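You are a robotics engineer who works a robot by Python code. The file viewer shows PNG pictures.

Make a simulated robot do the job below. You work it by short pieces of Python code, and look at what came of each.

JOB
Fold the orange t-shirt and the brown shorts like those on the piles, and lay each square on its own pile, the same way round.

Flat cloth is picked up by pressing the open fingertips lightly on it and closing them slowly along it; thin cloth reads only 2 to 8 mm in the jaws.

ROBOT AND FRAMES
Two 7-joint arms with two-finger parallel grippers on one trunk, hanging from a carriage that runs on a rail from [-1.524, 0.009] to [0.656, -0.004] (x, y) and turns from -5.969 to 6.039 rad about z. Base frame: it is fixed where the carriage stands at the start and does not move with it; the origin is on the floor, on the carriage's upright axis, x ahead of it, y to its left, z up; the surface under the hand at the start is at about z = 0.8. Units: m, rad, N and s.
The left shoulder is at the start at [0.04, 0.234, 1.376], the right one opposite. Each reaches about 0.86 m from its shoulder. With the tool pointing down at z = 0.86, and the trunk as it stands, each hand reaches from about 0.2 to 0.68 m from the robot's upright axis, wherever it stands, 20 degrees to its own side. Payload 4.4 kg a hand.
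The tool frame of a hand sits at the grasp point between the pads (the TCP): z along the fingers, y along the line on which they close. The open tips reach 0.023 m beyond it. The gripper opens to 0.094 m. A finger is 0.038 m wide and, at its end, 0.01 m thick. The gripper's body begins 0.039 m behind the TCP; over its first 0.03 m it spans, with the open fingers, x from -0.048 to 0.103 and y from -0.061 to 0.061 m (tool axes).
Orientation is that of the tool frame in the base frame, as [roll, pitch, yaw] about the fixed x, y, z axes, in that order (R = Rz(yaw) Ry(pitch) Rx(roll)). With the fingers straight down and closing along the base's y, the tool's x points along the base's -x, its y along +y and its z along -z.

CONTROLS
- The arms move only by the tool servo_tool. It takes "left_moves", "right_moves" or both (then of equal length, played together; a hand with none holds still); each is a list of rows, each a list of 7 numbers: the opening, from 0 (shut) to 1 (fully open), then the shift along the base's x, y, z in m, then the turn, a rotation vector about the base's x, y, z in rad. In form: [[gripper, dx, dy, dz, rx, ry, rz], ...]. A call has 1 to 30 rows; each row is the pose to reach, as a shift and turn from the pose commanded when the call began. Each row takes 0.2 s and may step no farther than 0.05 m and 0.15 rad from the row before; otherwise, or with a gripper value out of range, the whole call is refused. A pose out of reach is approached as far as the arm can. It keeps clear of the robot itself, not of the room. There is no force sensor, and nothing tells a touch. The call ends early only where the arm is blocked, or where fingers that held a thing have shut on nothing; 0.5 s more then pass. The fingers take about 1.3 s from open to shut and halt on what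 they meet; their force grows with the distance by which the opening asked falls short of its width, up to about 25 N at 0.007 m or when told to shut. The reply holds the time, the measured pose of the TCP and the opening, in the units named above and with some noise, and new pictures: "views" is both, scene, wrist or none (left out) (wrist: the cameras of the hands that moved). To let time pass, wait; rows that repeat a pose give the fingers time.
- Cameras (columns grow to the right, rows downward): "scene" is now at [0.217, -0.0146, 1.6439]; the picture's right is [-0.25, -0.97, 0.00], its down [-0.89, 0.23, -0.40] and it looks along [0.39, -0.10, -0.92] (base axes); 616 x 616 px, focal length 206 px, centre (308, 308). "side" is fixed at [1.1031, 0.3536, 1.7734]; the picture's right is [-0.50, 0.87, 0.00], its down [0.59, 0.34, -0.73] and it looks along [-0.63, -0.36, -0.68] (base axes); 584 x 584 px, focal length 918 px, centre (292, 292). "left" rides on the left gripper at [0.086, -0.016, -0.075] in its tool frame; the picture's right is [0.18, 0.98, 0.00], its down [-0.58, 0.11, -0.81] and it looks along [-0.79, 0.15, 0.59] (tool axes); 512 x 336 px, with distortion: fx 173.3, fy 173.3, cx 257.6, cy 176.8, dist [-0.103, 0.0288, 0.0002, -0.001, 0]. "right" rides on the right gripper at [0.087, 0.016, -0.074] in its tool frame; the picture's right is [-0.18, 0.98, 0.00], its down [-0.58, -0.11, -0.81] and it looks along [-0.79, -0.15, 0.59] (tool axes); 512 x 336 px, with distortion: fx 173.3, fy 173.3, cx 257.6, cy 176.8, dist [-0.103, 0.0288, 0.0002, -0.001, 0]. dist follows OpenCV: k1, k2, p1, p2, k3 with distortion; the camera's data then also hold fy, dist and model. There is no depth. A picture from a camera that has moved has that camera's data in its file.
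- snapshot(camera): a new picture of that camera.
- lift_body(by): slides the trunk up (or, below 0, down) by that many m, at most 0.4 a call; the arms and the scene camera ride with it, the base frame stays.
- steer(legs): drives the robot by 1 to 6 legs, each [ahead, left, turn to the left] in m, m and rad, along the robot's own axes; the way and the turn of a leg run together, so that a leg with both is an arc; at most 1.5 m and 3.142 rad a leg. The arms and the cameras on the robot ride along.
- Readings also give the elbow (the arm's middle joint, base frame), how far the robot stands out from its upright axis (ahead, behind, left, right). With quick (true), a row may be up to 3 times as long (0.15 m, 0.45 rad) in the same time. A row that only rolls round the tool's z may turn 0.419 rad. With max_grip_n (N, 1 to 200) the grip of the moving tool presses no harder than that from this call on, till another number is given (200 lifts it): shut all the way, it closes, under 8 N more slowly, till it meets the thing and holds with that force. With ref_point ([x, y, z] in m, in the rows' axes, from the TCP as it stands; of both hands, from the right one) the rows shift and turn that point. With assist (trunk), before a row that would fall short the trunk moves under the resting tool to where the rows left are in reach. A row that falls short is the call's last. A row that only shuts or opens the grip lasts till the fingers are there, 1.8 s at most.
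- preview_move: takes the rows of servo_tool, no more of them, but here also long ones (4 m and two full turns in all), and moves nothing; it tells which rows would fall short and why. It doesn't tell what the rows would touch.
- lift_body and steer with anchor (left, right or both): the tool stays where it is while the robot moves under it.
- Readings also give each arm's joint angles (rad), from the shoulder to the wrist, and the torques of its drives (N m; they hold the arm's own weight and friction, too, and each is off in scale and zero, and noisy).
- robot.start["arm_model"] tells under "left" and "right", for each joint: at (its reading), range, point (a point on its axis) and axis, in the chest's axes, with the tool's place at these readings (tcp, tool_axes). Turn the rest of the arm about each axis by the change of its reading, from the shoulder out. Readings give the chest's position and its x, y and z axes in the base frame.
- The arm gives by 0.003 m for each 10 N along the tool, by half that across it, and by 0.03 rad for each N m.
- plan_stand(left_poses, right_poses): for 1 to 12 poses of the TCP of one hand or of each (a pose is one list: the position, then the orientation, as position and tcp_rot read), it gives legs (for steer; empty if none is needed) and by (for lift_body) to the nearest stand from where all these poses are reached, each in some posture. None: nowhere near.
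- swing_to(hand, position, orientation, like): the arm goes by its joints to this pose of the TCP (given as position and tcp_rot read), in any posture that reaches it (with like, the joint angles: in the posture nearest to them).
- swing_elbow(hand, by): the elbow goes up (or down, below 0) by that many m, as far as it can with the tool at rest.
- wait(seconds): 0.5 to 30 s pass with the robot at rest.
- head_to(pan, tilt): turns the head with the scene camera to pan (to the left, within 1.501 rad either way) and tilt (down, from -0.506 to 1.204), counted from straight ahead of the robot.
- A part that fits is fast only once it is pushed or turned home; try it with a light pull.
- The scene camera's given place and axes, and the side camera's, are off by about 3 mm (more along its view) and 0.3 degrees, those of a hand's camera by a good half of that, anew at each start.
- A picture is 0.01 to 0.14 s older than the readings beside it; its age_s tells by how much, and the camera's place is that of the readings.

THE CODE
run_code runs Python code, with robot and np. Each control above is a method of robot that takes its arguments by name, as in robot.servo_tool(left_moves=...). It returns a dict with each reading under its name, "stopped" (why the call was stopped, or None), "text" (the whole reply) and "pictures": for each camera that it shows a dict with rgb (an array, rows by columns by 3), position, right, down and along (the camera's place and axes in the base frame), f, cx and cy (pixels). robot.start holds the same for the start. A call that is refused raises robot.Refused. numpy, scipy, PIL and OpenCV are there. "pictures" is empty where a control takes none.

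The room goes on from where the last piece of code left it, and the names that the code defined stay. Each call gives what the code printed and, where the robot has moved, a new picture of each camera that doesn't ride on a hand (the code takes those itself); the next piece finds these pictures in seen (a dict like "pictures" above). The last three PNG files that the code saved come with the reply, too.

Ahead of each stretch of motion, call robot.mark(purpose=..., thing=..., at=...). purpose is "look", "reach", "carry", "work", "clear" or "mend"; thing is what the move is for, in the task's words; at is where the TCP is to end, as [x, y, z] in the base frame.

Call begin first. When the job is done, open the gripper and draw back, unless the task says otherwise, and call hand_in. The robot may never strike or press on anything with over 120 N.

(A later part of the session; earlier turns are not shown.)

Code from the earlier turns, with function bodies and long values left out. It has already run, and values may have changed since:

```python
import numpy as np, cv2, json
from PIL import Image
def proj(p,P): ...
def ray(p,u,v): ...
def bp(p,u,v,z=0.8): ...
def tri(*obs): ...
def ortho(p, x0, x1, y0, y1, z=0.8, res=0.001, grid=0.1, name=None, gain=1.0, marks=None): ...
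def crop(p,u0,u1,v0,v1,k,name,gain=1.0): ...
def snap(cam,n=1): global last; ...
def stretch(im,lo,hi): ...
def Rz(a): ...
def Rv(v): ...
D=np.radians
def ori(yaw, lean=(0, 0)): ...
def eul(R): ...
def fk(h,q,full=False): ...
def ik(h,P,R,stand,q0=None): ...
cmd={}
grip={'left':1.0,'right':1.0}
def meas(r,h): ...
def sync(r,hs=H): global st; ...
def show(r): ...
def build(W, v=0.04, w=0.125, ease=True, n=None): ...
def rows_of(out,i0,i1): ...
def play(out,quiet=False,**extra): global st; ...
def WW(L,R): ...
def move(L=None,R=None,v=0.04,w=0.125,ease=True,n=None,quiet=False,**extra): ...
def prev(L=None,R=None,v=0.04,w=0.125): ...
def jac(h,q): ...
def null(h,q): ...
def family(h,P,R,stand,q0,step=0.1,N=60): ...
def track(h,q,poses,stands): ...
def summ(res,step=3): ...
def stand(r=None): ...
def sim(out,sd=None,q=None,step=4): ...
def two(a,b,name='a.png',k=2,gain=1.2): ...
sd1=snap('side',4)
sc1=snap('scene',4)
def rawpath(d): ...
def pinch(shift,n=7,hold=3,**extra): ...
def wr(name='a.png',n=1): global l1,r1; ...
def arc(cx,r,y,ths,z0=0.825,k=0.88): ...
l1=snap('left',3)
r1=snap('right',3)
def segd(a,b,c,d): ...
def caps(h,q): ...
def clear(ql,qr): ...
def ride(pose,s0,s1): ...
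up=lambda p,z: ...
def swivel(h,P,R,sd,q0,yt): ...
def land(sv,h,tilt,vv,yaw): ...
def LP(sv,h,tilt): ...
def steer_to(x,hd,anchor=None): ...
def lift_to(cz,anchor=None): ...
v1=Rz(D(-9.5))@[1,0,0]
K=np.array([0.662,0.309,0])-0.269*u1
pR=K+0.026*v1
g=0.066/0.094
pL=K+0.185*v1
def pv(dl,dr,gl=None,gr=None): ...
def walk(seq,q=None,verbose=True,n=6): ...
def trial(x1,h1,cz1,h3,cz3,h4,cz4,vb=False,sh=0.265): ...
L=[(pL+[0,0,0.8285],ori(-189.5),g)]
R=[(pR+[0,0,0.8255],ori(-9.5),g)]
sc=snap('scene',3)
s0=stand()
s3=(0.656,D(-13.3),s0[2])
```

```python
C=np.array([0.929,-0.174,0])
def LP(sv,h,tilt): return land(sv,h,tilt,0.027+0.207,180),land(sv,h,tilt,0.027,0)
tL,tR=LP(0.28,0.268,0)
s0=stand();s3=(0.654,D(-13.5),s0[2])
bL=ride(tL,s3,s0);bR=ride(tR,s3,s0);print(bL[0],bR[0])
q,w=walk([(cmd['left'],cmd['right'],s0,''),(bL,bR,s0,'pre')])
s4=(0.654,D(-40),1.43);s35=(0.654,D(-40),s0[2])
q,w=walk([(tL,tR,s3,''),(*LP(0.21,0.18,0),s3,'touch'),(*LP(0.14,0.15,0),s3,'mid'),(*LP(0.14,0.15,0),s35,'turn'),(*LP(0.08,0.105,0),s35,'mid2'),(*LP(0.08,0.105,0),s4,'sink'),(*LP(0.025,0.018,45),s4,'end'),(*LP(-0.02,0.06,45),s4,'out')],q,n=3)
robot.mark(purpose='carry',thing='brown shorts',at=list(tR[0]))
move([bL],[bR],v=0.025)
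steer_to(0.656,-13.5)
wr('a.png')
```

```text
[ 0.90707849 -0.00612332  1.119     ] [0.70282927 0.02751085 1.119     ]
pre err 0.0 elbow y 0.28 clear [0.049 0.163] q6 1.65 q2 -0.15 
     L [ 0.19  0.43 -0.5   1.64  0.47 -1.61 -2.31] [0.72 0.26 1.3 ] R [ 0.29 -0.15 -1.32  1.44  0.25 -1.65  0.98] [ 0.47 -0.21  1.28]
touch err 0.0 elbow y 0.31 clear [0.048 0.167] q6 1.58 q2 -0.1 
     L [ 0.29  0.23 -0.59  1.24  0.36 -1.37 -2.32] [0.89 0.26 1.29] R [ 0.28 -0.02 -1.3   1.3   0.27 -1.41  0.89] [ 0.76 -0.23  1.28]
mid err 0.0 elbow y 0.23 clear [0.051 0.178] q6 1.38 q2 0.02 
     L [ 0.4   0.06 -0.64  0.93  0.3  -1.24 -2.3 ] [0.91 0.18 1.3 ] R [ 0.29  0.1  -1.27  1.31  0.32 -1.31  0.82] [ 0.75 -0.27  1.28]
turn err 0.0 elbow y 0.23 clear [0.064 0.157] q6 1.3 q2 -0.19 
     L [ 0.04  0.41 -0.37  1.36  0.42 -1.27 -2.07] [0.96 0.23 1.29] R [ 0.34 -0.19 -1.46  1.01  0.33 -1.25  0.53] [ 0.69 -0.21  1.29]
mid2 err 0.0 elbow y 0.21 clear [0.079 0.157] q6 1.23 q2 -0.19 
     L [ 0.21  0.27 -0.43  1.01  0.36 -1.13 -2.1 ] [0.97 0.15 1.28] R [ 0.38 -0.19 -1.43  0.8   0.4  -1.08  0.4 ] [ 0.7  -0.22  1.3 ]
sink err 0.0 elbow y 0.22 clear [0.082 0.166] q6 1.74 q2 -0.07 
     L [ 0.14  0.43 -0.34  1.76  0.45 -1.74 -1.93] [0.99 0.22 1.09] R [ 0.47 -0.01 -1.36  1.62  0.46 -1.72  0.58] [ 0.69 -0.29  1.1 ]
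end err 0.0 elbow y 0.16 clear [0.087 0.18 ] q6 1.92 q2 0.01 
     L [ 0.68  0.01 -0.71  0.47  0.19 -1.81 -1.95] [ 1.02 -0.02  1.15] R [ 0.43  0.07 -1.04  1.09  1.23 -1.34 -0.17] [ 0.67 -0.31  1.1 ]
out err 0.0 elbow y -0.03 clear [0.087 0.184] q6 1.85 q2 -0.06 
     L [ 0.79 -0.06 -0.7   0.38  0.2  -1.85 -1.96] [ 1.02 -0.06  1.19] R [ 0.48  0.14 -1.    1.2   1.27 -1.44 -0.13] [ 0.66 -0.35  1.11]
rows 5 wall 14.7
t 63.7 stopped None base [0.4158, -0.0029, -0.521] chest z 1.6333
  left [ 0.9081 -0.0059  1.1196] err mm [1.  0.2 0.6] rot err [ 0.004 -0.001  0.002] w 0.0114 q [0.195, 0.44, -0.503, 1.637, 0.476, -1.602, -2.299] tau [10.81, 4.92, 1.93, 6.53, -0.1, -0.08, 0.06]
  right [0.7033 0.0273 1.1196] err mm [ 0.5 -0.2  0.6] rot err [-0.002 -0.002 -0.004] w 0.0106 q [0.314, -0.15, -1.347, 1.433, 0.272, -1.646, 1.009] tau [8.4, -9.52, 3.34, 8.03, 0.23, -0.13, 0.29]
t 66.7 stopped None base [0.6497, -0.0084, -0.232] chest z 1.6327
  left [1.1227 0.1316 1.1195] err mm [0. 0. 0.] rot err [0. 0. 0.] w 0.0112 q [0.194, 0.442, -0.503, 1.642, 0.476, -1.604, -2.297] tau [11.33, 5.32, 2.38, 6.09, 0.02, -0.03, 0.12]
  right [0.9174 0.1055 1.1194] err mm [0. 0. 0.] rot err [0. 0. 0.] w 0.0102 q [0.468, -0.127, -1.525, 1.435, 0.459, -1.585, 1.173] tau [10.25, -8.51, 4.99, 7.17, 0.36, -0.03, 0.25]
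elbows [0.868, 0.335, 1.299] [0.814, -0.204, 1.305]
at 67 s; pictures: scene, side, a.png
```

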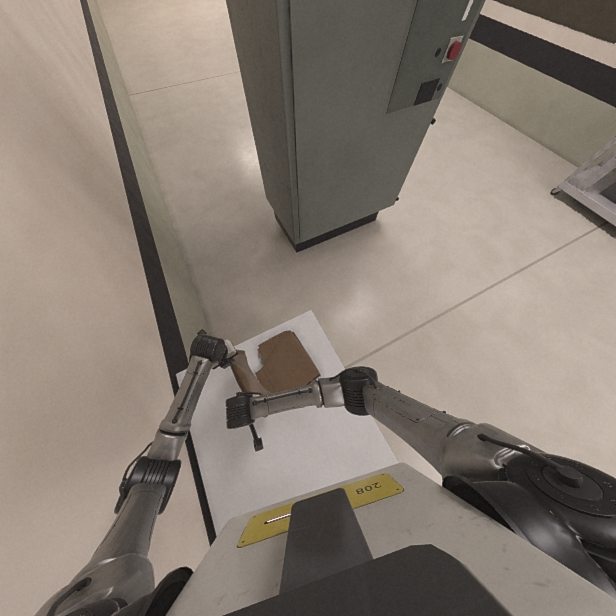

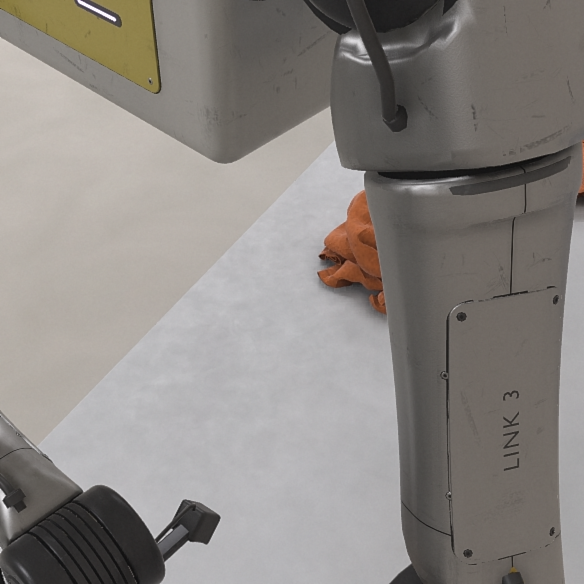

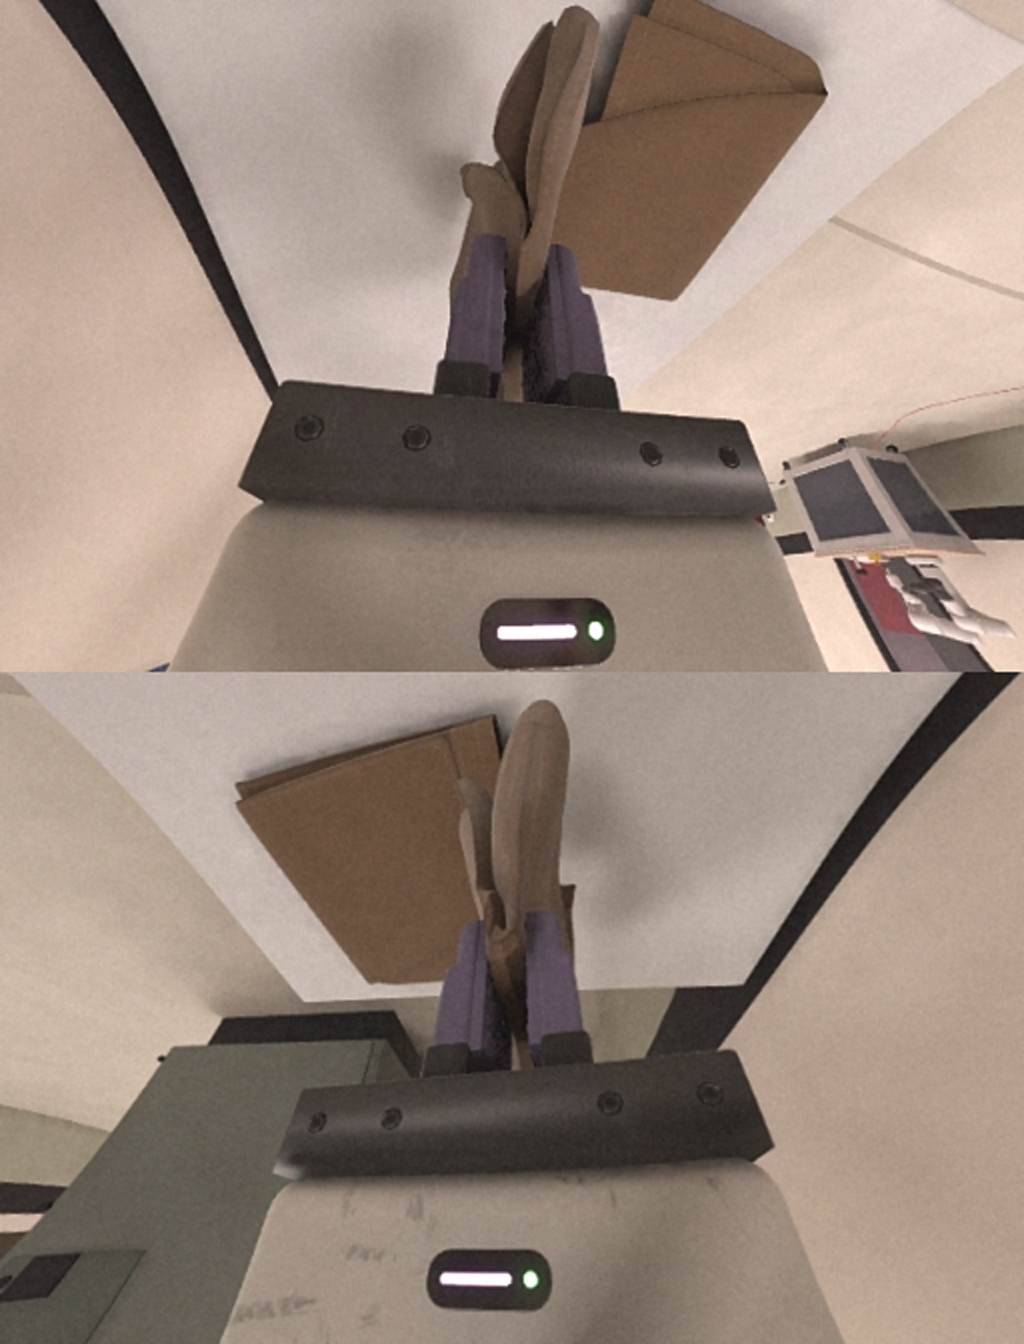

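```python
print('C',tri((r1,237/2,(803-672)/2),(l1,675/2,300/2)))
print('D',tri((r1,371/2,(982-672)/2),(l1,827/2,93/2)))
for z in (0.82,0.828):print(z,bp(r1,237/2,(803-672)/2,z).round(3),bp(r1,490/2,(724-672)/2,z).round(3),bp(l1,827/2,93/2,z).round(3),bp(l1,635/2,15/2,z).round(3))
print(bp(r1,236/2,(784-672)/2,0.803).round(3),bp(r1,495/2,(715-672)/2,0.803).round(3))
s0=stand()
for cz,hd,cz4 in ((1.59,-38,1.41),(1.59,-44,1.43)):
    s1=(s0[0],s0[1],cz);s2=(s0[0],D(hd),cz);s4=(s0[0],D(hd),cz4);s15=(s0[0],s0[1],cz4)
    q,w=walk([(ride(cmd['left'],s0,s1),ride(cmd['right'],s0,s1),s1,''),(*LP(0.21,0.18,0),s1,'touch'),(*LP(0.11,0.13,0),s1,'mid'),(*LP(0.11,0.13,0),s15,'sink'),(*LP(0.11,0.13,0),s4,'turn'),(*LP(0.025,0.018,45),s4,'end'),(*LP(-0.02,0.06,45),s4,'out')],n=3)
```

```text
C (array([ 0.93709627, -0.17760798,  0.82707292]), [0.002461415171986632, 0.0024614151719865316])
D (array([ 1.208202  , -0.14508991,  0.82207741]), [0.002334446778491489, 0.0023344467784915165])
0.82 [ 0.938 -0.18   0.82 ] [0.899 0.084 0.82 ] [ 1.208 -0.15   0.82 ] [1.194 0.052 0.82 ]
0.828 [ 0.936 -0.174  0.828] [0.898 0.085 0.828] [ 1.208 -0.143  0.828] [1.195 0.054 0.828]
[ 0.927 -0.182  0.803] [0.896 0.088 0.803]
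touch err 0.0 elbow y 0.31 clear [0.05  0.166] q6 1.57 q2 -0.06 
     L [ 0.29  0.27 -0.59  1.38  0.38 -1.49 -2.29] [0.89 0.27 1.25] R [ 0.47  0.03 -1.51  1.45  0.47 -1.46  1.1 ] [ 0.81 -0.26  1.26]
mid err 0.0 elbow y 0.24 clear [0.054 0.178] q6 1.44 q2 0.02 
     L [ 0.45  0.02 -0.66  0.92  0.3  -1.29 -2.27] [0.92 0.17 1.26] R [ 0.48  0.22 -1.5   1.43  0.51 -1.29  0.98] [ 0.79 -0.33  1.26]
sink err 0.0 elbow y 0.2 clear [0.06  0.168] q6 1.84 q2 0.08 
     L [ 0.45  0.12 -0.61  1.54  0.36 -1.84 -2.16] [0.93 0.2  1.08] R [ 0.6   0.3  -1.39  1.96  0.66 -1.74  1.13] [ 0.82 -0.36  1.11]
turn err 0.0 elbow y 0.23 clear [0.074 0.143] q6 1.88 q2 -0.02 
     L [ 0.12  0.42 -0.25  1.89  0.46 -1.88 -1.98] [0.97 0.23 1.07] R [ 0.68 -0.02 -1.54  1.71  0.69 -1.72  0.87] [ 0.75 -0.32  1.12]
end err 0.0 elbow y 0.17 clear [0.087 0.188] q6 1.98 q2 0.04 
     L [ 0.72  0.04 -0.88  0.55  0.36 -1.86 -1.91] [ 1.03 -0.01  1.14] R [ 0.55  0.17 -1.25  1.19  1.42 -1.21 -0.06] [ 0.68 -0.36  1.1 ]
out err 0.0 elbow y -0.02 clear [0.087 0.19 ] q6 1.9 q2 -0.04 
     L [ 0.82 -0.04 -0.87  0.45  0.36 -1.9  -1.93] [ 1.03 -0.05  1.17] R [ 0.6   0.25 -1.21  1.29  1.47 -1.29 -0.03] [ 0.67 -0.4   1.11]
touch err 0.0 elbow y 0.31 clear [0.05  0.166] q6 1.57 q2 -0.06 
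     L [ 0.29  0.27 -0.59  1.38  0.38 -1.49 -2.29] [0.89 0.27 1.25] R [ 0.47  0.03 -1.51  1.45  0.47 -1.46  1.1 ] [ 0.81 -0.26  1.26]
mid err 0.0 elbow y 0.24 clear [0.054 0.178] q6 1.44 q2 0.02 
     L [ 0.45  0.02 -0.66  0.92  0.3  -1.29 -2.27] [0.92 0.17 1.26] R [ 0.48  0.22 -1.5   1.43  0.51 -1.29  0.98] [ 0.79 -0.33  1.26]
sink err 0.0 elbow y 0.2 clear [0.06  0.179] q6 1.78 q2 0.07 
     L [ 0.44  0.11 -0.62  1.49  0.35 -1.78 -2.17] [0.93 0.2  1.1 ] R [ 0.59  0.3  -1.41  1.91  0.63 -1.7   1.12] [ 0.82 -0.36  1.13]
turn err 0.0 elbow y 0.24 clear [0.074 0.145] q6 1.82 q2 -0.1 
     L [-0.    0.48 -0.17  1.92  0.49 -1.8  -1.94] [0.98 0.24 1.1 ] R [ 0.67 -0.1  -1.6   1.61  0.67 -1.66  0.78] [ 0.73 -0.31  1.14]
end err 0.0 elbow y 0.18 clear [0.087 0.178] q6 1.97 q2 0.02 
     L [ 0.61  0.1  -0.63  0.63  0.18 -1.88 -1.94] [ 1.02 -0.01  1.14] R [ 0.56  0.03 -1.29  1.    1.43 -1.24 -0.19] [ 0.68 -0.33  1.12]
out err 0.0 elbow y -0.02 clear [0.087 0.182] q6 1.95 q2 0.05 
     L [ 0.7   0.05 -0.63  0.59  0.18 -1.95 -1.94] [ 1.03 -0.04  1.16] R [ 0.62  0.11 -1.25  1.11  1.47 -1.32 -0.14] [ 0.67 -0.36  1.13]
at 67 s; pictures: none, as the robot has not moved
```

```python
C=np.array([0.932,-0.175,0])
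robot.mark(purpose='carry',thing='brown shorts',at=list(LP(0.025,0.018,40)[1][0]))
lift_to(1.595)
wp=[LP(0.235,0.2,0),LP(0.19,0.172,0),LP(0.11,0.135,0)]
move([w[0] for w in wp],[w[1] for w in wp],v=0.025)
wr('a.png')
```

```text
t 67.8 stopped None base [0.6462, -0.0053, -0.239] chest z 1.5949
  left [1.1234 0.132  1.082 ] err mm [0. 0. 0.] rot err [0. 0. 0.] w 0.0112 q [0.194, 0.443, -0.503, 1.642, 0.478, -1.604, -2.295] tau [11.17, 4.84, 2.09, 6.23, -0.12, 0.14, 0.01]
  right [0.9182 0.1052 1.0816] err mm [0. 0. 0.] rot err [0. 0. 0.] w 0.0102 q [0.466, -0.127, -1.524, 1.436, 0.457, -1.587, 1.173] tau [9.85, -8.91, 4.81, 7.03, 0.26, 0.04, 0.26]
elbows [0.869, 0.3359, 1.262] [0.815, -0.204, 1.267]
rows 10 wall 29.8
t 70.4 stopped None base [0.6462, -0.0053, -0.239] chest z 1.595
  left [ 1.1506 -0.037   0.9859] err mm [-0.3  0.3 -0.1] rot err [0.004 0.    0.005] w 0.0112 q [0.457, 0.035, -0.684, 0.922, 0.319, -1.283, -2.253] tau [14.06, -3.9, 0.58, 6.54, 0.08, 0.01, 0.08]
  right [ 0.9451 -0.062   0.9857] err mm [-0.3  0.5 -0.3] rot err [-0.001 -0.002 -0.002] w 0.0102 q [0.468, 0.204, -1.484, 1.415, 0.503, -1.293, 0.969] tau [11.48, -1.12, 4.87, 6.45, 0.29, 0.01, 0.26]
at 70 s; pictures: scene, side, a.png
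```

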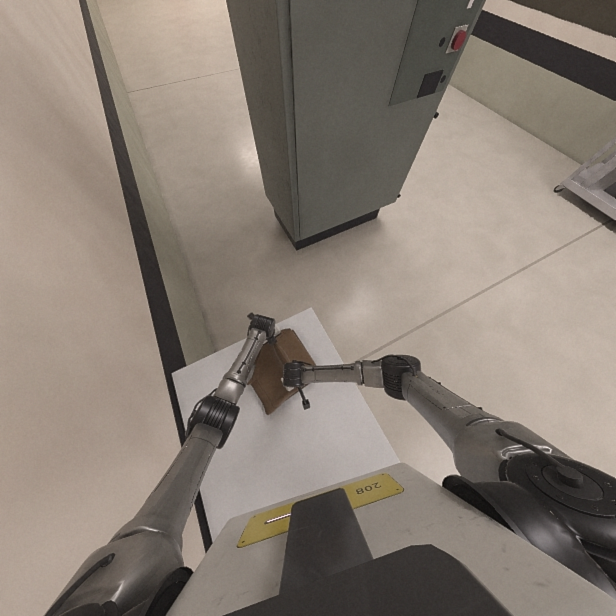

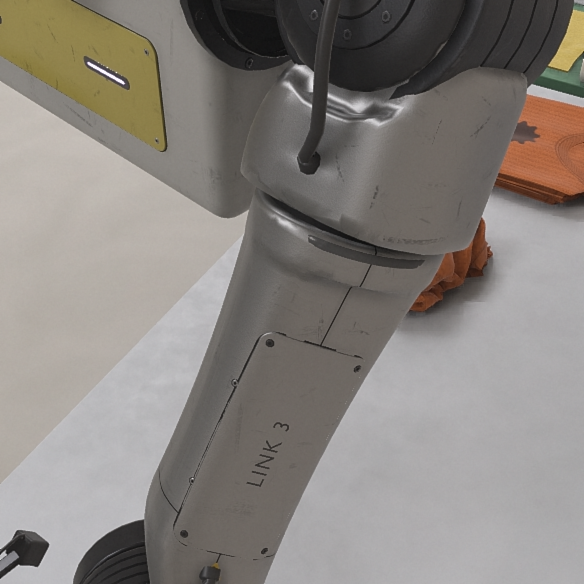

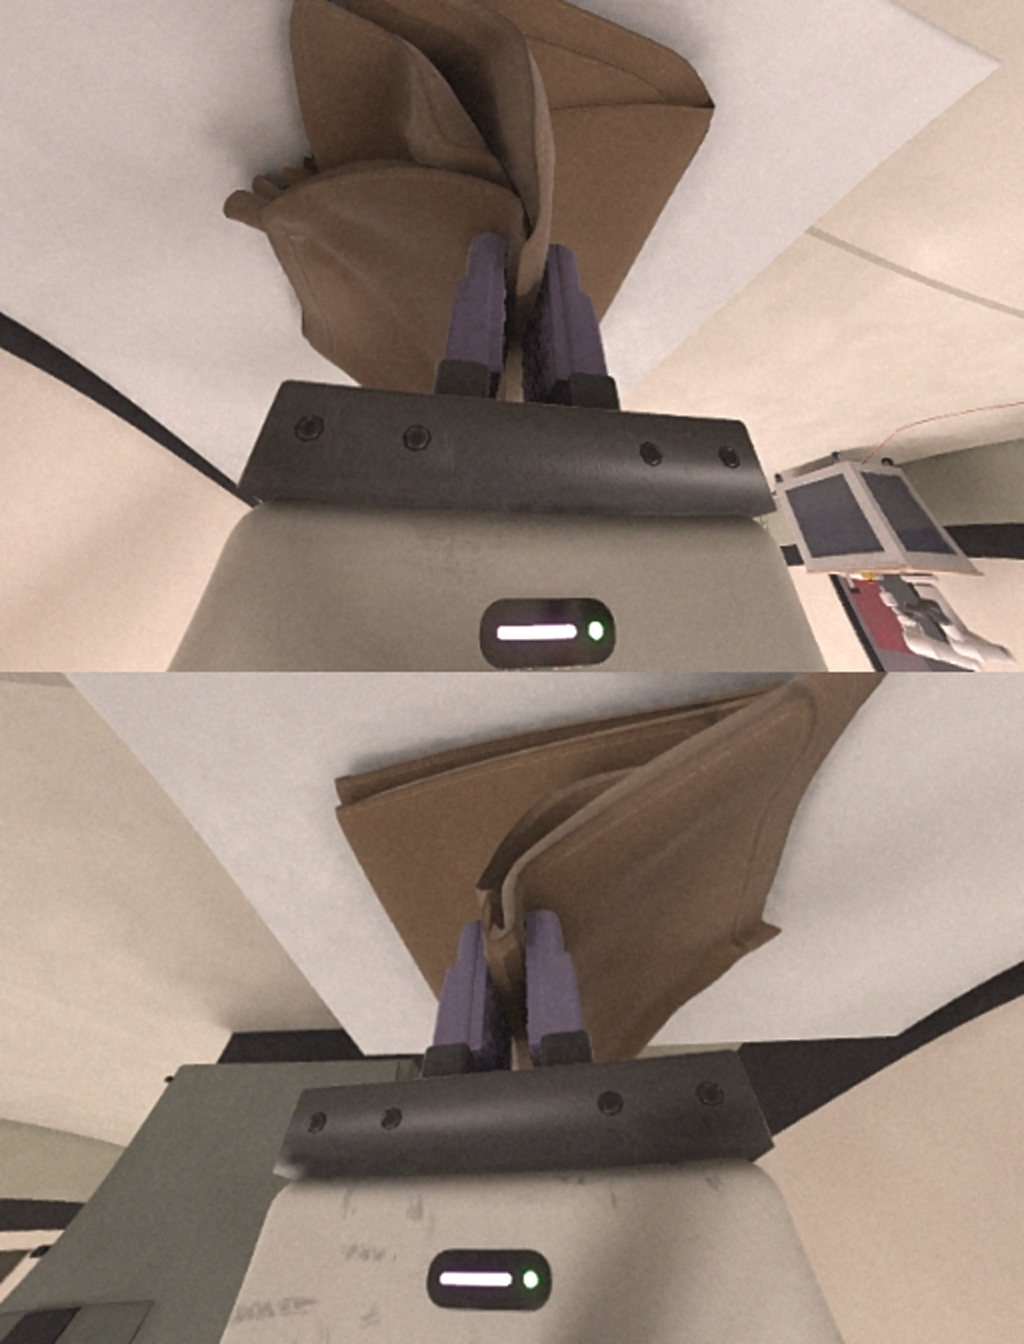

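```python
lift_to(1.42,anchor='both')
steer_to(stand()[0]+0.004,-41,anchor='both')
wp=[LP(0.07,0.095,8),LP(0.04,0.05,25),LP(0.028,0.022,42)]
L=[w[0] for w in wp];R=[w[1] for w in wp]
out=build(WW(L,R),v=0.025,w=0.1);sim(out,step=0);prev(L,R)
```

```text
t 73.6 stopped None base [0.6462, -0.0053, -0.239] chest z 1.4196
  left [ 1.1505 -0.0371  0.9863] err mm [0. 0. 0.] rot err [0. 0. 0.] w 0.0112 q [0.452, 0.122, -0.609, 1.525, 0.356, -1.829, -2.161] tau [14.05, -4.03, 1.39, 6.17, -0.14, 0.17, 0.05]
  right [ 0.9454 -0.0622  0.9866] err mm [0. 0. 0.] rot err [0. 0. 0.] w 0.0102 q [0.606, 0.284, -1.396, 1.937, 0.653, -1.735, 1.131] tau [13.07, -0.9, 6.14, 6.01, 0.16, -0.01, 0.26]
elbows [0.931, 0.198, 1.094] [0.825, -0.365, 1.12]
t 77.9 stopped None base [0.6538, -0.0046, -0.709] chest z 1.4199
  left [ 1.1497 -0.0355  0.9854] err mm [0. 0. 0.] rot err [0. 0. 0.] w 0.0112 q [0.065, 0.456, -0.208, 1.916, 0.476, -1.854, -1.97] tau [8.87, 7.67, 1.62, 6.64, -0.08, -0.02, 0.0]
  right [ 0.9445 -0.0607  0.9856] err mm [0. 0. 0.] rot err [0. 0. 0.] w 0.0102 q [0.663, -0.065, -1.555, 1.67, 0.672, -1.71, 0.829] tau [12.06, -5.83, 6.82, 6.62, 0.24, -0.04, 0.24]
elbows [0.978, 0.235, 1.083] [0.741, -0.315, 1.127]
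left N 10 max err 0.0002 max elbow y 0.225 min elbow z 1.08 
   qmin [ 0.1   0.09 -0.63  0.74  0.16 -1.94 -1.96] 
   qmax [ 0.59  0.43 -0.24  1.87  0.45 -1.86 -1.94]
right N 10 max err 0.0002 max elbow y -0.322 min elbow z 1.103 
   qmin [ 0.54 -0.03 -1.54  1.17  0.69 -1.67 -0.05] 
   qmax [ 0.66  0.14 -1.26  1.67  1.35 -1.23  0.8 ]
N 8 every row is in reach
at 78 s; pictures: scene, side
```

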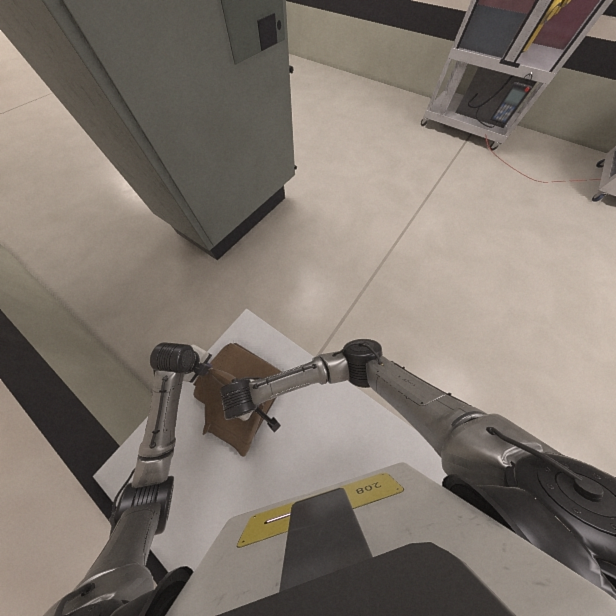

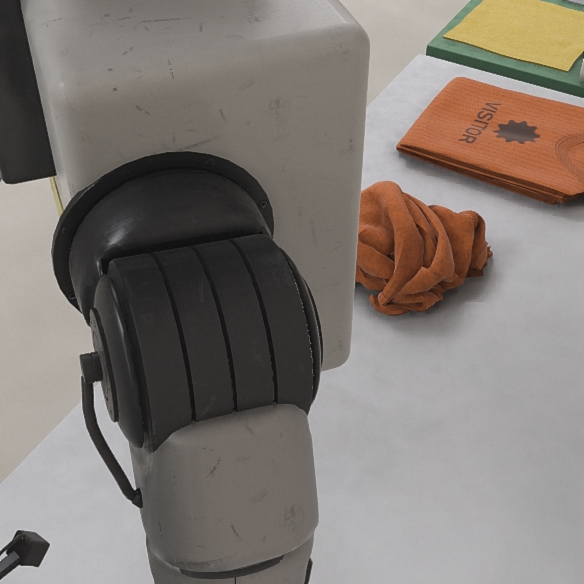

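```python
play(out)
wr('a.png');sc=snap('scene',2);ortho(sc,0.8,1.3,-0.3,0.2,z=0.84,res=0.0005,name='b.png',gain=1.4,grid=0.05)
```

```text
rows 10 wall 43.6
t 80.9 stopped None base [0.6538, -0.0046, -0.707] chest z 1.4199
  left [ 1.1626 -0.1342  0.8675] err mm [-0.1 -0.2  0.4] rot err [-0.    -0.    -0.003] w 0.0072 q [0.592, 0.099, -0.648, 0.75, 0.175, -1.915, -1.951] tau [15.43, -0.35, 0.41, 5.01, -0.22, -0.8, 0.2]
  right [ 0.9576 -0.1589  0.8681] err mm [0.3 0.3 1. ] rot err [ 0.    -0.005  0.001] w 0.0103 q [0.531, 0.112, -1.244, 1.169, 1.326, -1.237, -0.047] tau [14.17, -1.17, 4.63, 5.99, 0.61, -0.09, 0.39]
at 81 s; pictures: scene, side, a.png, b.png
```

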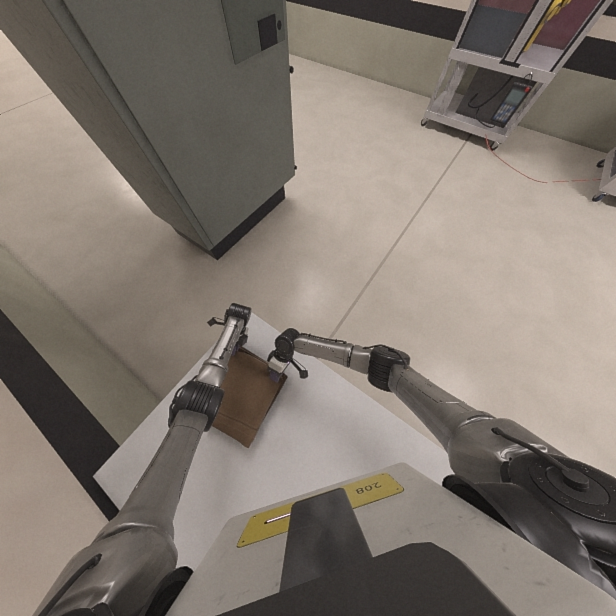

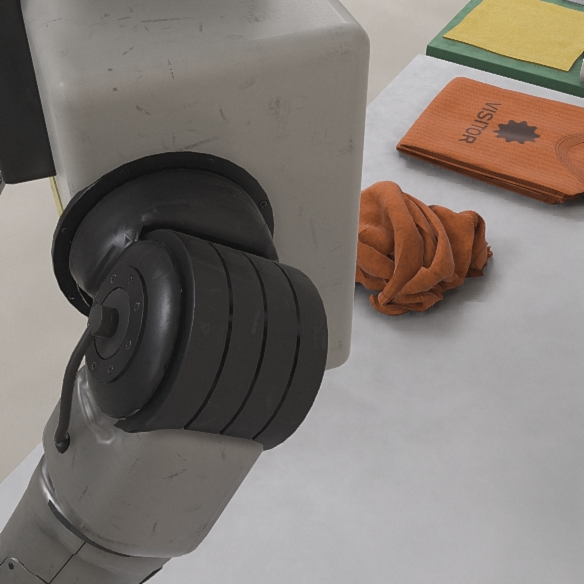

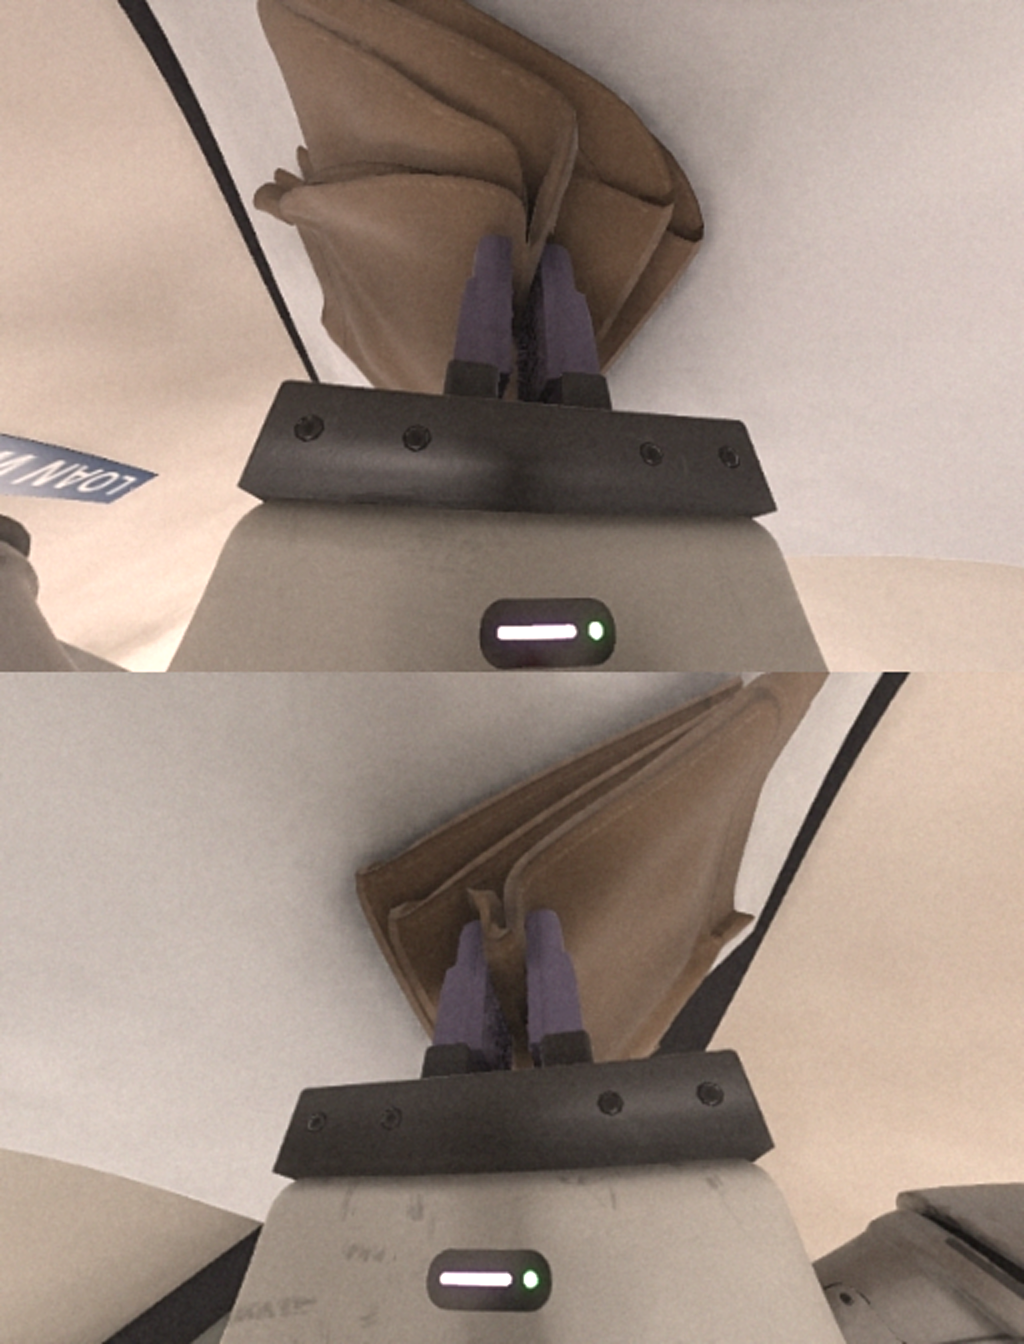

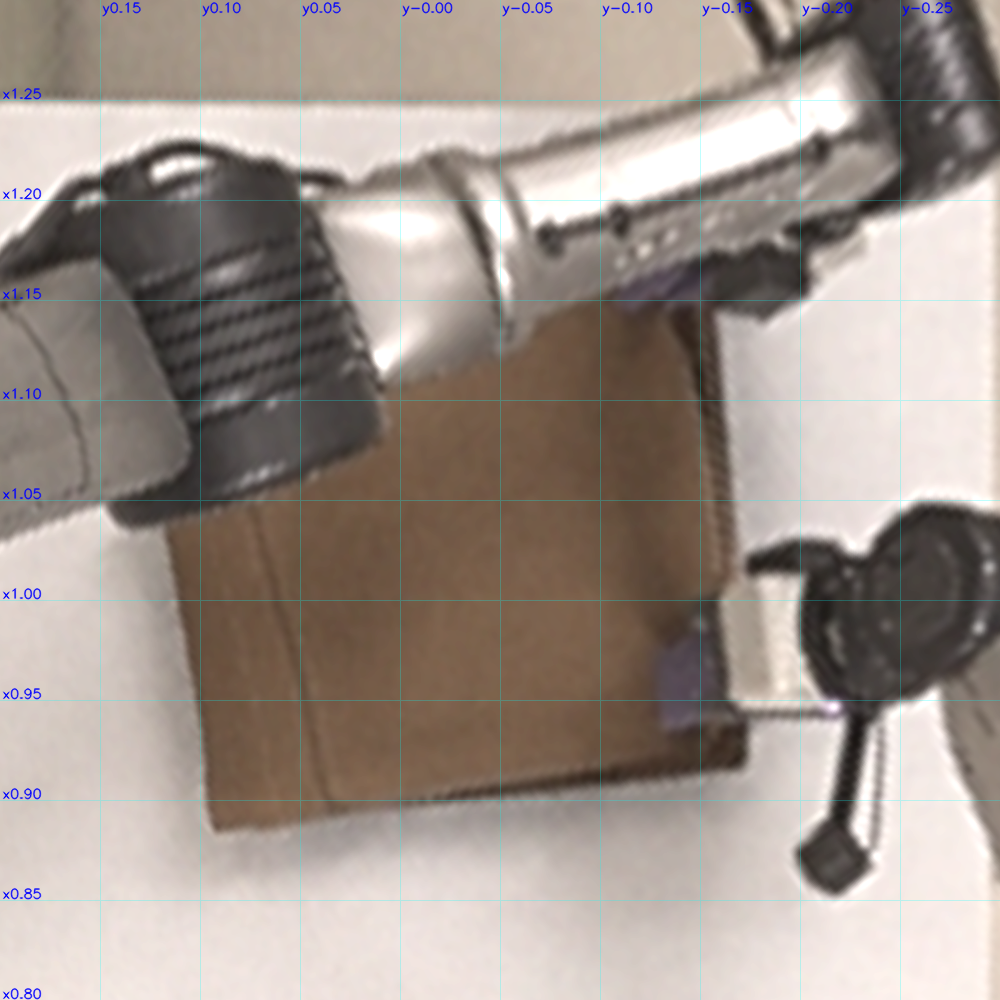

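```python
gg=0.042/0.094
wp=[(LP(0.024,0.022,44),0),(LP(0.019,0.026,44),gg),(LP(-0.022,0.042,44),gg),(LP(-0.05,0.09,35),gg)]
L=[w[0]+(x,) for w,x in wp];R=[w[1]+(x,) for w,x in wp]
out=build(WW(L,R),v=[0.004,0.002,0.015,0.03],w=0.1);sim(out,step=0);prev(L,R)
robot.mark(purpose='clear',thing='brown shorts',at=list(R[-1][0]))
play(out)
wr('a.png');sc=snap('scene',2);ortho(sc,0.8,1.3,-0.3,0.2,z=0.84,res=0.0005,name='b.png',gain=1.4,grid=0.05)
```

```text
left N 11 max err 0.0003 max elbow y 0.006 min elbow z 1.128 
   qmin [ 0.61 -0.08 -0.66  0.28  0.16 -1.98 -1.97] 
   qmax [ 0.82  0.08 -0.62  0.79  0.25 -1.77 -1.92]
right N 11 max err 0.0003 max elbow y -0.344 min elbow z 1.102 
   qmin [ 0.53  0.12 -1.24  1.14  1.31 -1.36 -0.12] 
   qmax [ 0.65  0.25 -1.19  1.38  1.41 -1.25  0.09]
N 7 every row is in reach
rows 11 wall 23.2
t 83.6 stopped None base [0.6538, -0.0046, -0.707] chest z 1.42
  left [ 1.1725 -0.2093  0.9369] err mm [ 0.5 -0.1  0.1] rot err [ 0.004 -0.002 -0.003] w 0.0425 q [0.702, 0.04, -0.616, 0.806, 0.201, -1.986, -1.939] tau [18.49, -3.08, 0.65, 5.18, -0.3, -0.54, 0.03]
  right [ 0.9672 -0.2342  0.9369] err mm [0.7 0.2 0.1] rot err [-0.002  0.002 -0.002] w 0.0418 q [0.658, 0.248, -1.229, 1.381, 1.314, -1.354, 0.096] tau [16.48, 0.72, 6.85, 6.24, 0.74, 0.1, 0.34]
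at 84 s; pictures: scene, side, a.png, b.png
```

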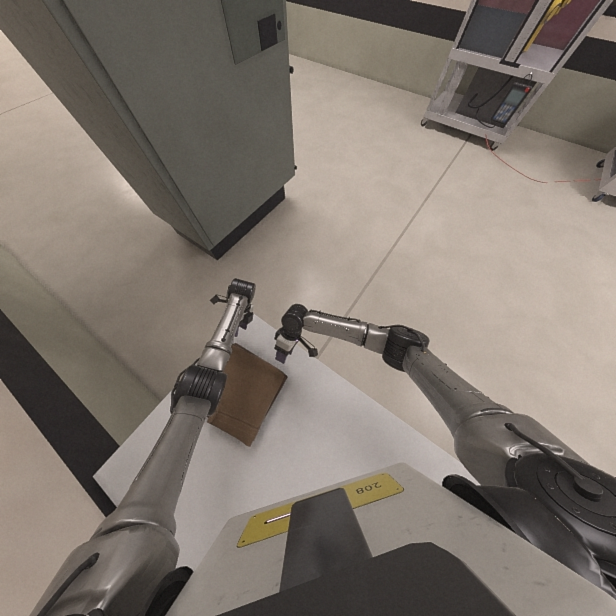

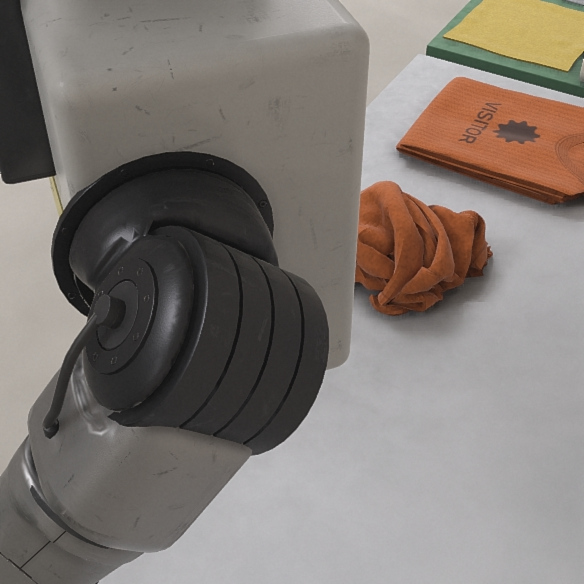

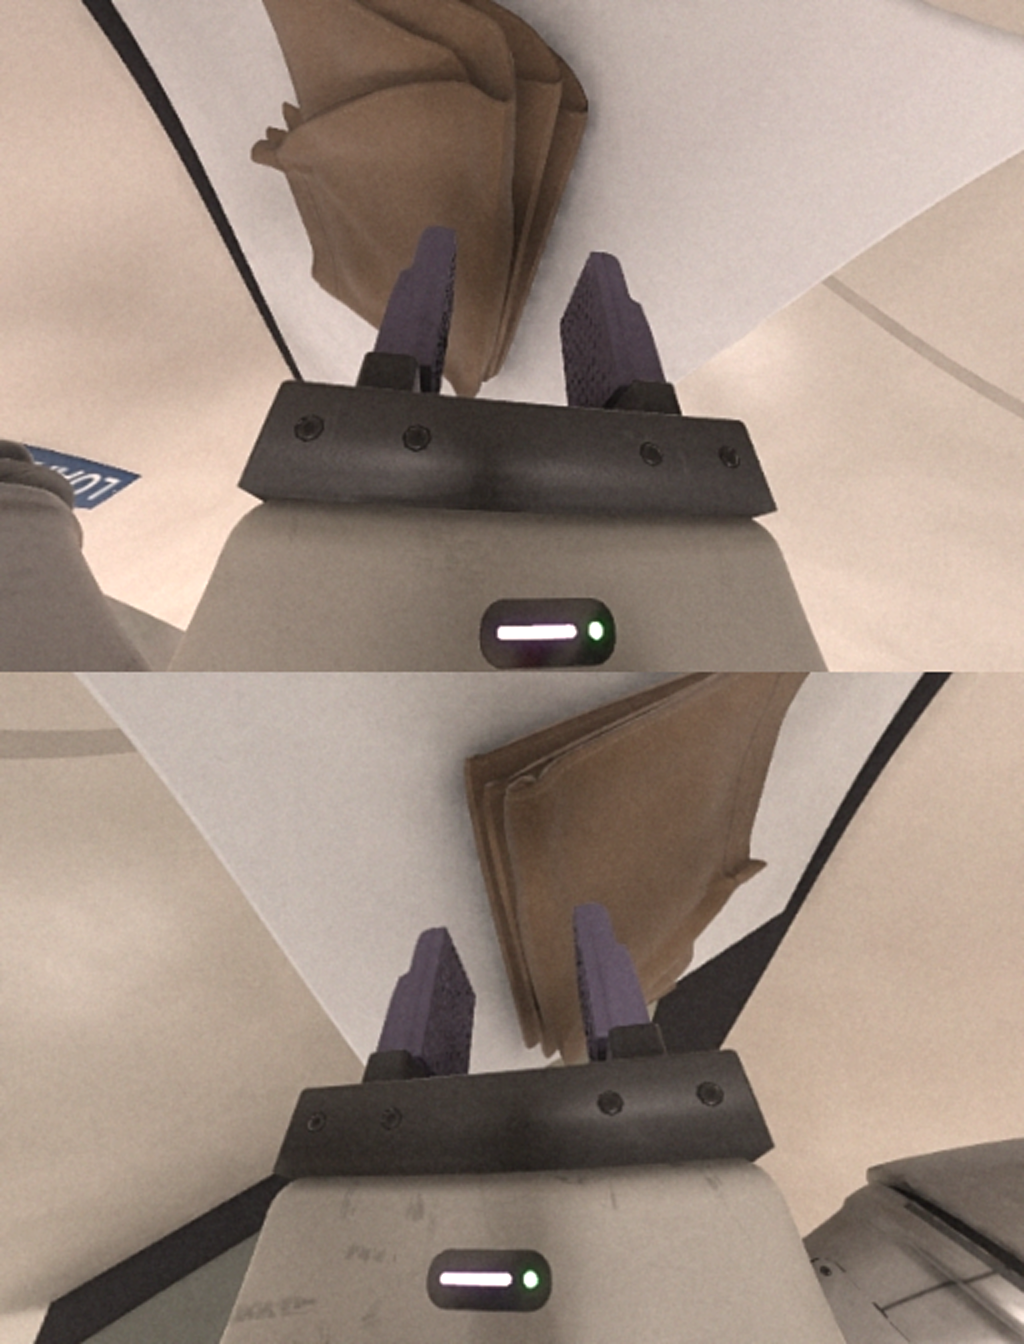

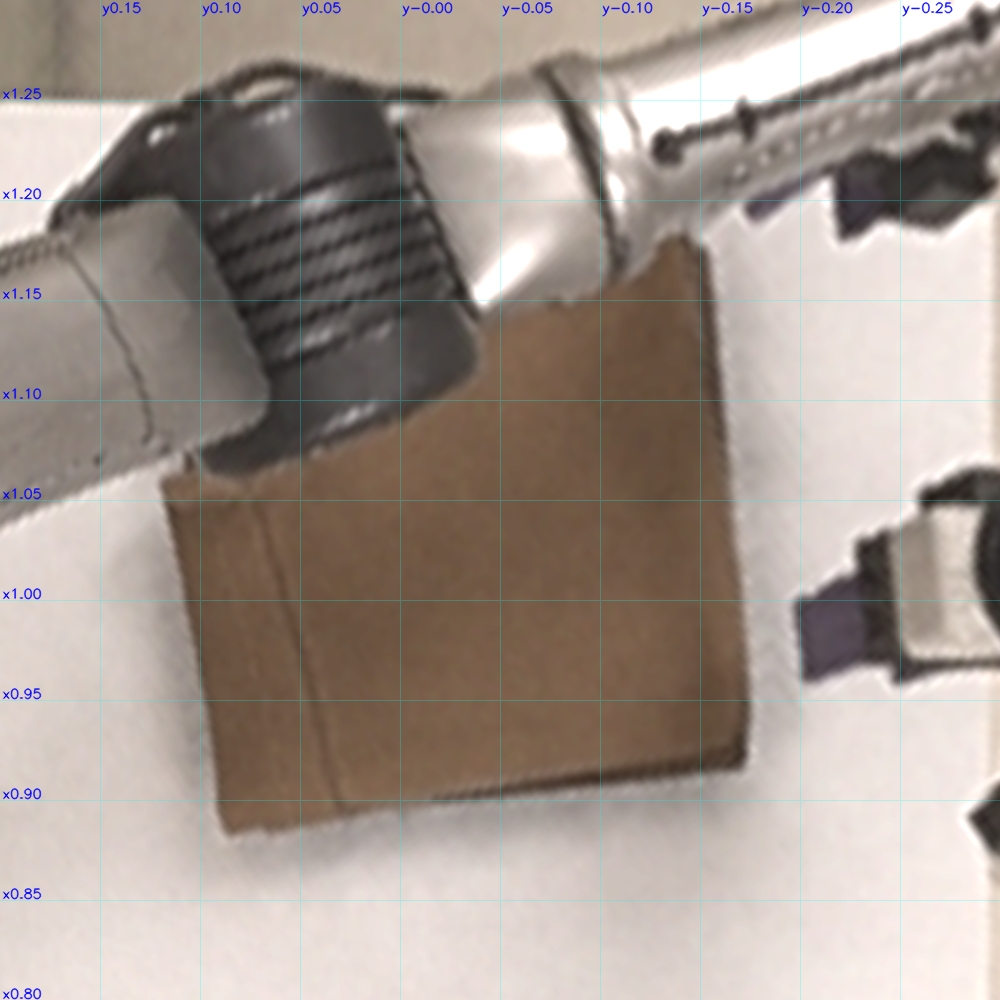

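```python
robot.mark(purpose='reach',thing='orange t-shirt',at=[0.13,-0.03,1.07])
lift_to(1.55)
steer_to(-0.22,-8)
sc=snap('scene',4);ortho(sc,0.8,1.3,-0.3,0.2,z=0.835,res=0.0007,name='b.png',gain=1.4,grid=0.05)
wr('a.png',3)
```

```text
t 85.7 stopped None base [0.6538, -0.0046, -0.707] chest z 1.5496
  left [ 1.1717 -0.2093  1.0663] err mm [0. 0. 0.] rot err [0. 0. 0.] w 0.0425 q [0.696, 0.033, -0.6, 0.806, 0.182, -1.988, -1.946] tau [17.69, -2.1, 0.75, 5.82, -0.26, -0.67, 0.13]
  right [ 0.9662 -0.234   1.0662] err mm [0. 0. 0.] rot err [0. 0. 0.] w 0.0418 q [0.661, 0.251, -1.236, 1.382, 1.319, -1.349, 0.098] tau [17.07, 0.34, 6.94, 6.46, 0.77, -0.09, 0.4]
elbows [1.03, -0.024, 1.279] [0.668, -0.41, 1.264]
t 90.6 stopped None base [-0.1747, 0.0002, -0.138] chest z 1.5496
  left [0.3746 0.1077 1.0667] err mm [0. 0. 0.] rot err [0. 0. 0.] w 0.0425 q [0.696, 0.035, -0.6, 0.808, 0.183, -1.99, -1.946] tau [18.45, -3.16, 0.23, 5.45, -0.29, -0.54, 0.08]
  right [ 0.2149 -0.0241  1.0669] err mm [0. 0. 0.] rot err [0. 0. 0.] w 0.0418 q [0.661, 0.251, -1.236, 1.384, 1.319, -1.349, 0.098] tau [16.49, -0.05, 6.45, 5.94, 0.78, -0.01, 0.35]
elbows [0.155, 0.187, 1.279] [0.058, -0.333, 1.264]
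at 91 s; pictures: scene, side, b.png, a.png
```

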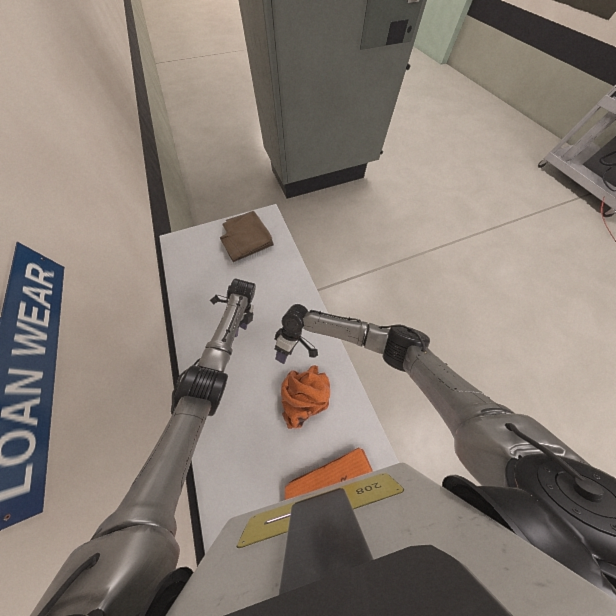

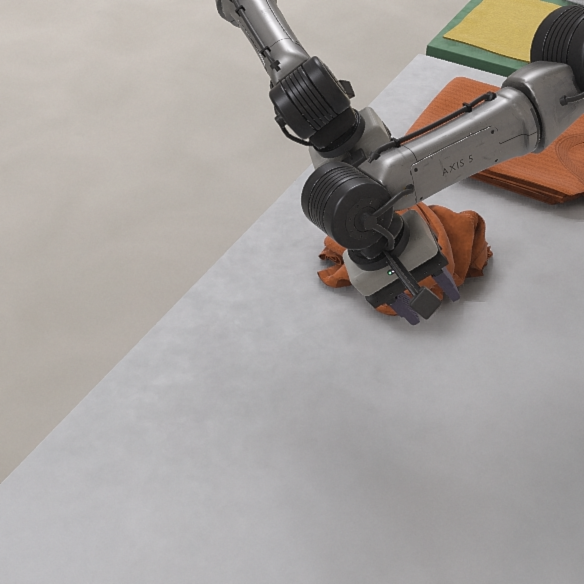

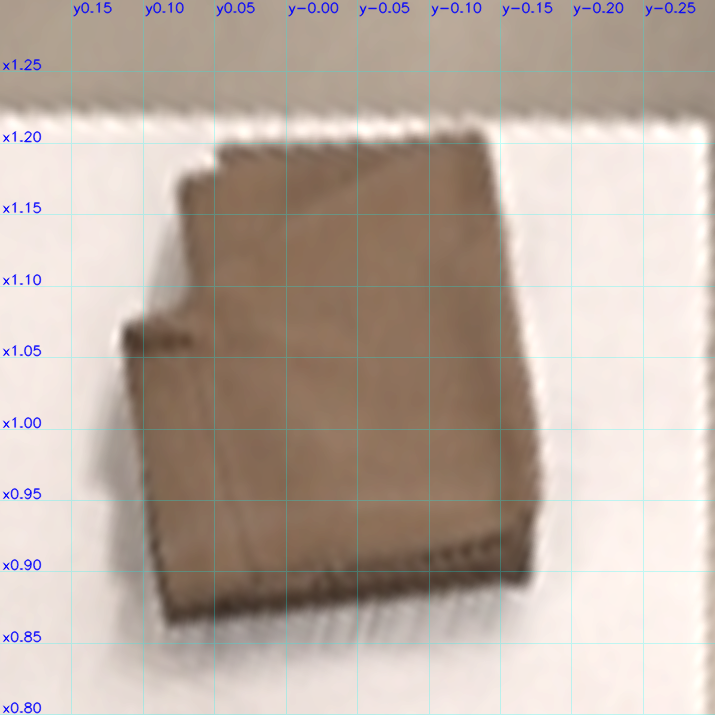

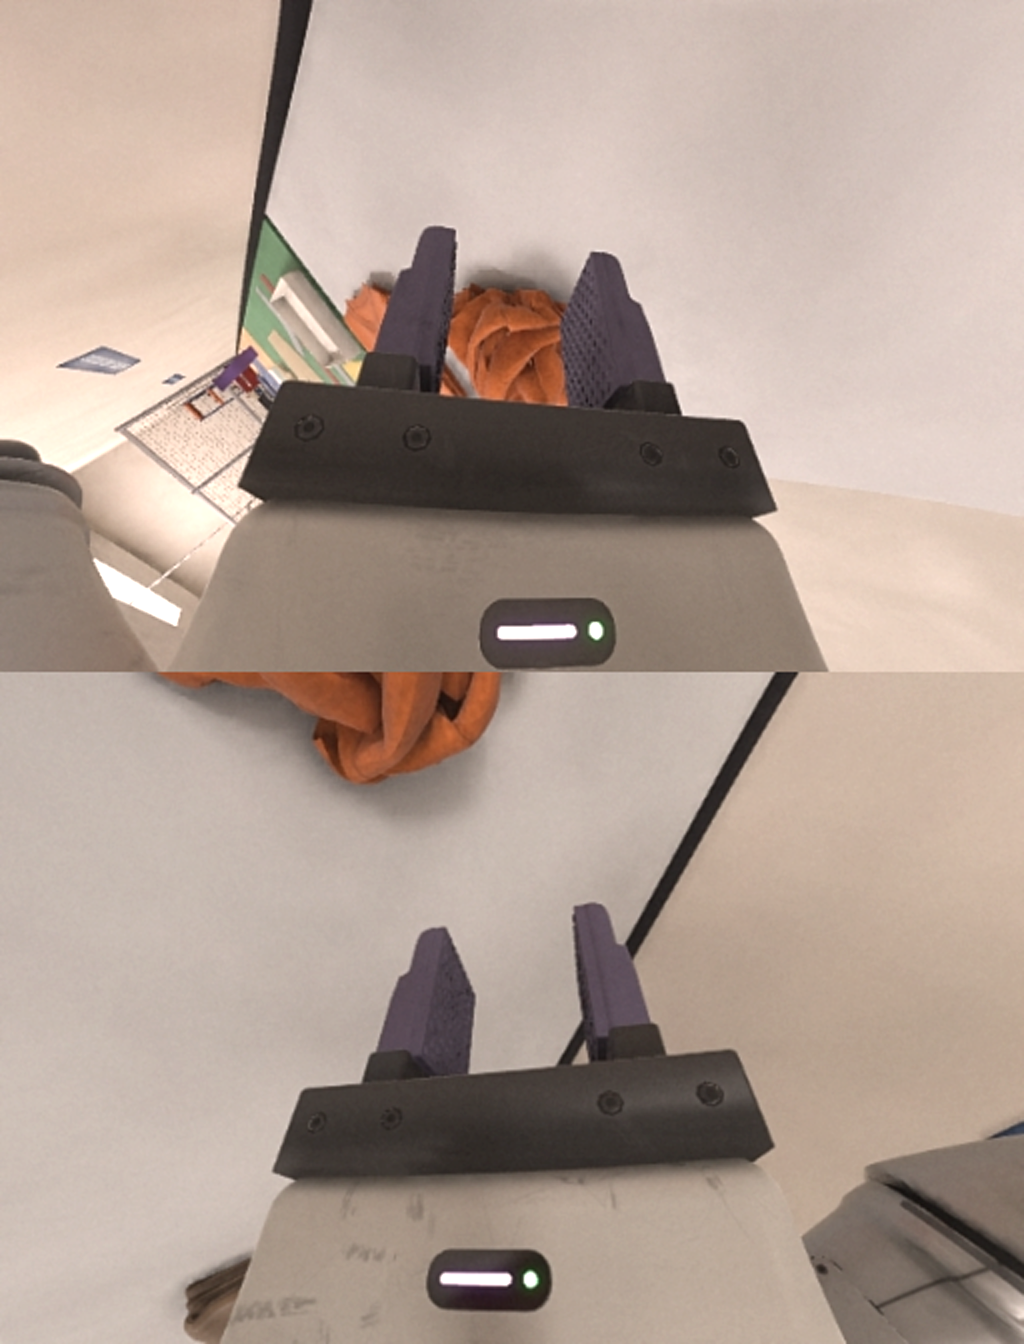

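```python
def steer_to(x,hd,anchor=None):
    x0,h0,_=stand();dx=x-x0;dh=D(hd)-h0;hm=h0+dh/2;k=(dh/2)/np.sin(dh/2) if abs(dh)>1e-3 else 1
    kw={'anchor':anchor} if anchor else {}
    r=robot.steer(legs=[[float(k*dx*np.cos(hm)),float(-k*dx*np.sin(hm)),float(dh)]],**kw)
    sync(r);show(r);print('elbows',r['left_elbow'],r['right_elbow']);
    if r['stopped']: print(r['text'])
    return r
def enh(p,u0,u1,v0,v1,k,name=None,clip=3.0):
    im=cv2.resize(p['rgb'][v0:v1,u0:u1],None,fx=k,fy=k,interpolation=cv2.INTER_LANCZOS4)
    lab=cv2.cvtColor(im,cv2.COLOR_RGB2LAB);lab[...,0]=cv2.createCLAHE(clipLimit=clip,tileGridSize=(4,4)).apply(lab[...,0])
    im=cv2.cvtColor(lab,cv2.COLOR_LAB2RGB)
    if name: Image.fromarray(im).save(name)
    return im
enh(sd1,310,500,172,322,7,'a.png')
a=ortho(sc1,-0.12,0.22,-0.2,0.14,z=0.84,res=0.0005,grid=0.05,gain=1.3);b=ortho(sc,-0.12,0.22,-0.2,0.14,z=0.84,res=0.0005,grid=0.05,gain=1.3)
Image.fromarray(np.hstack([a,b])).save('b.png')
enh(r1,60,270,0,70,6,'c.png')
```

```text
at 91 s; pictures: a.png, b.png, c.png
```

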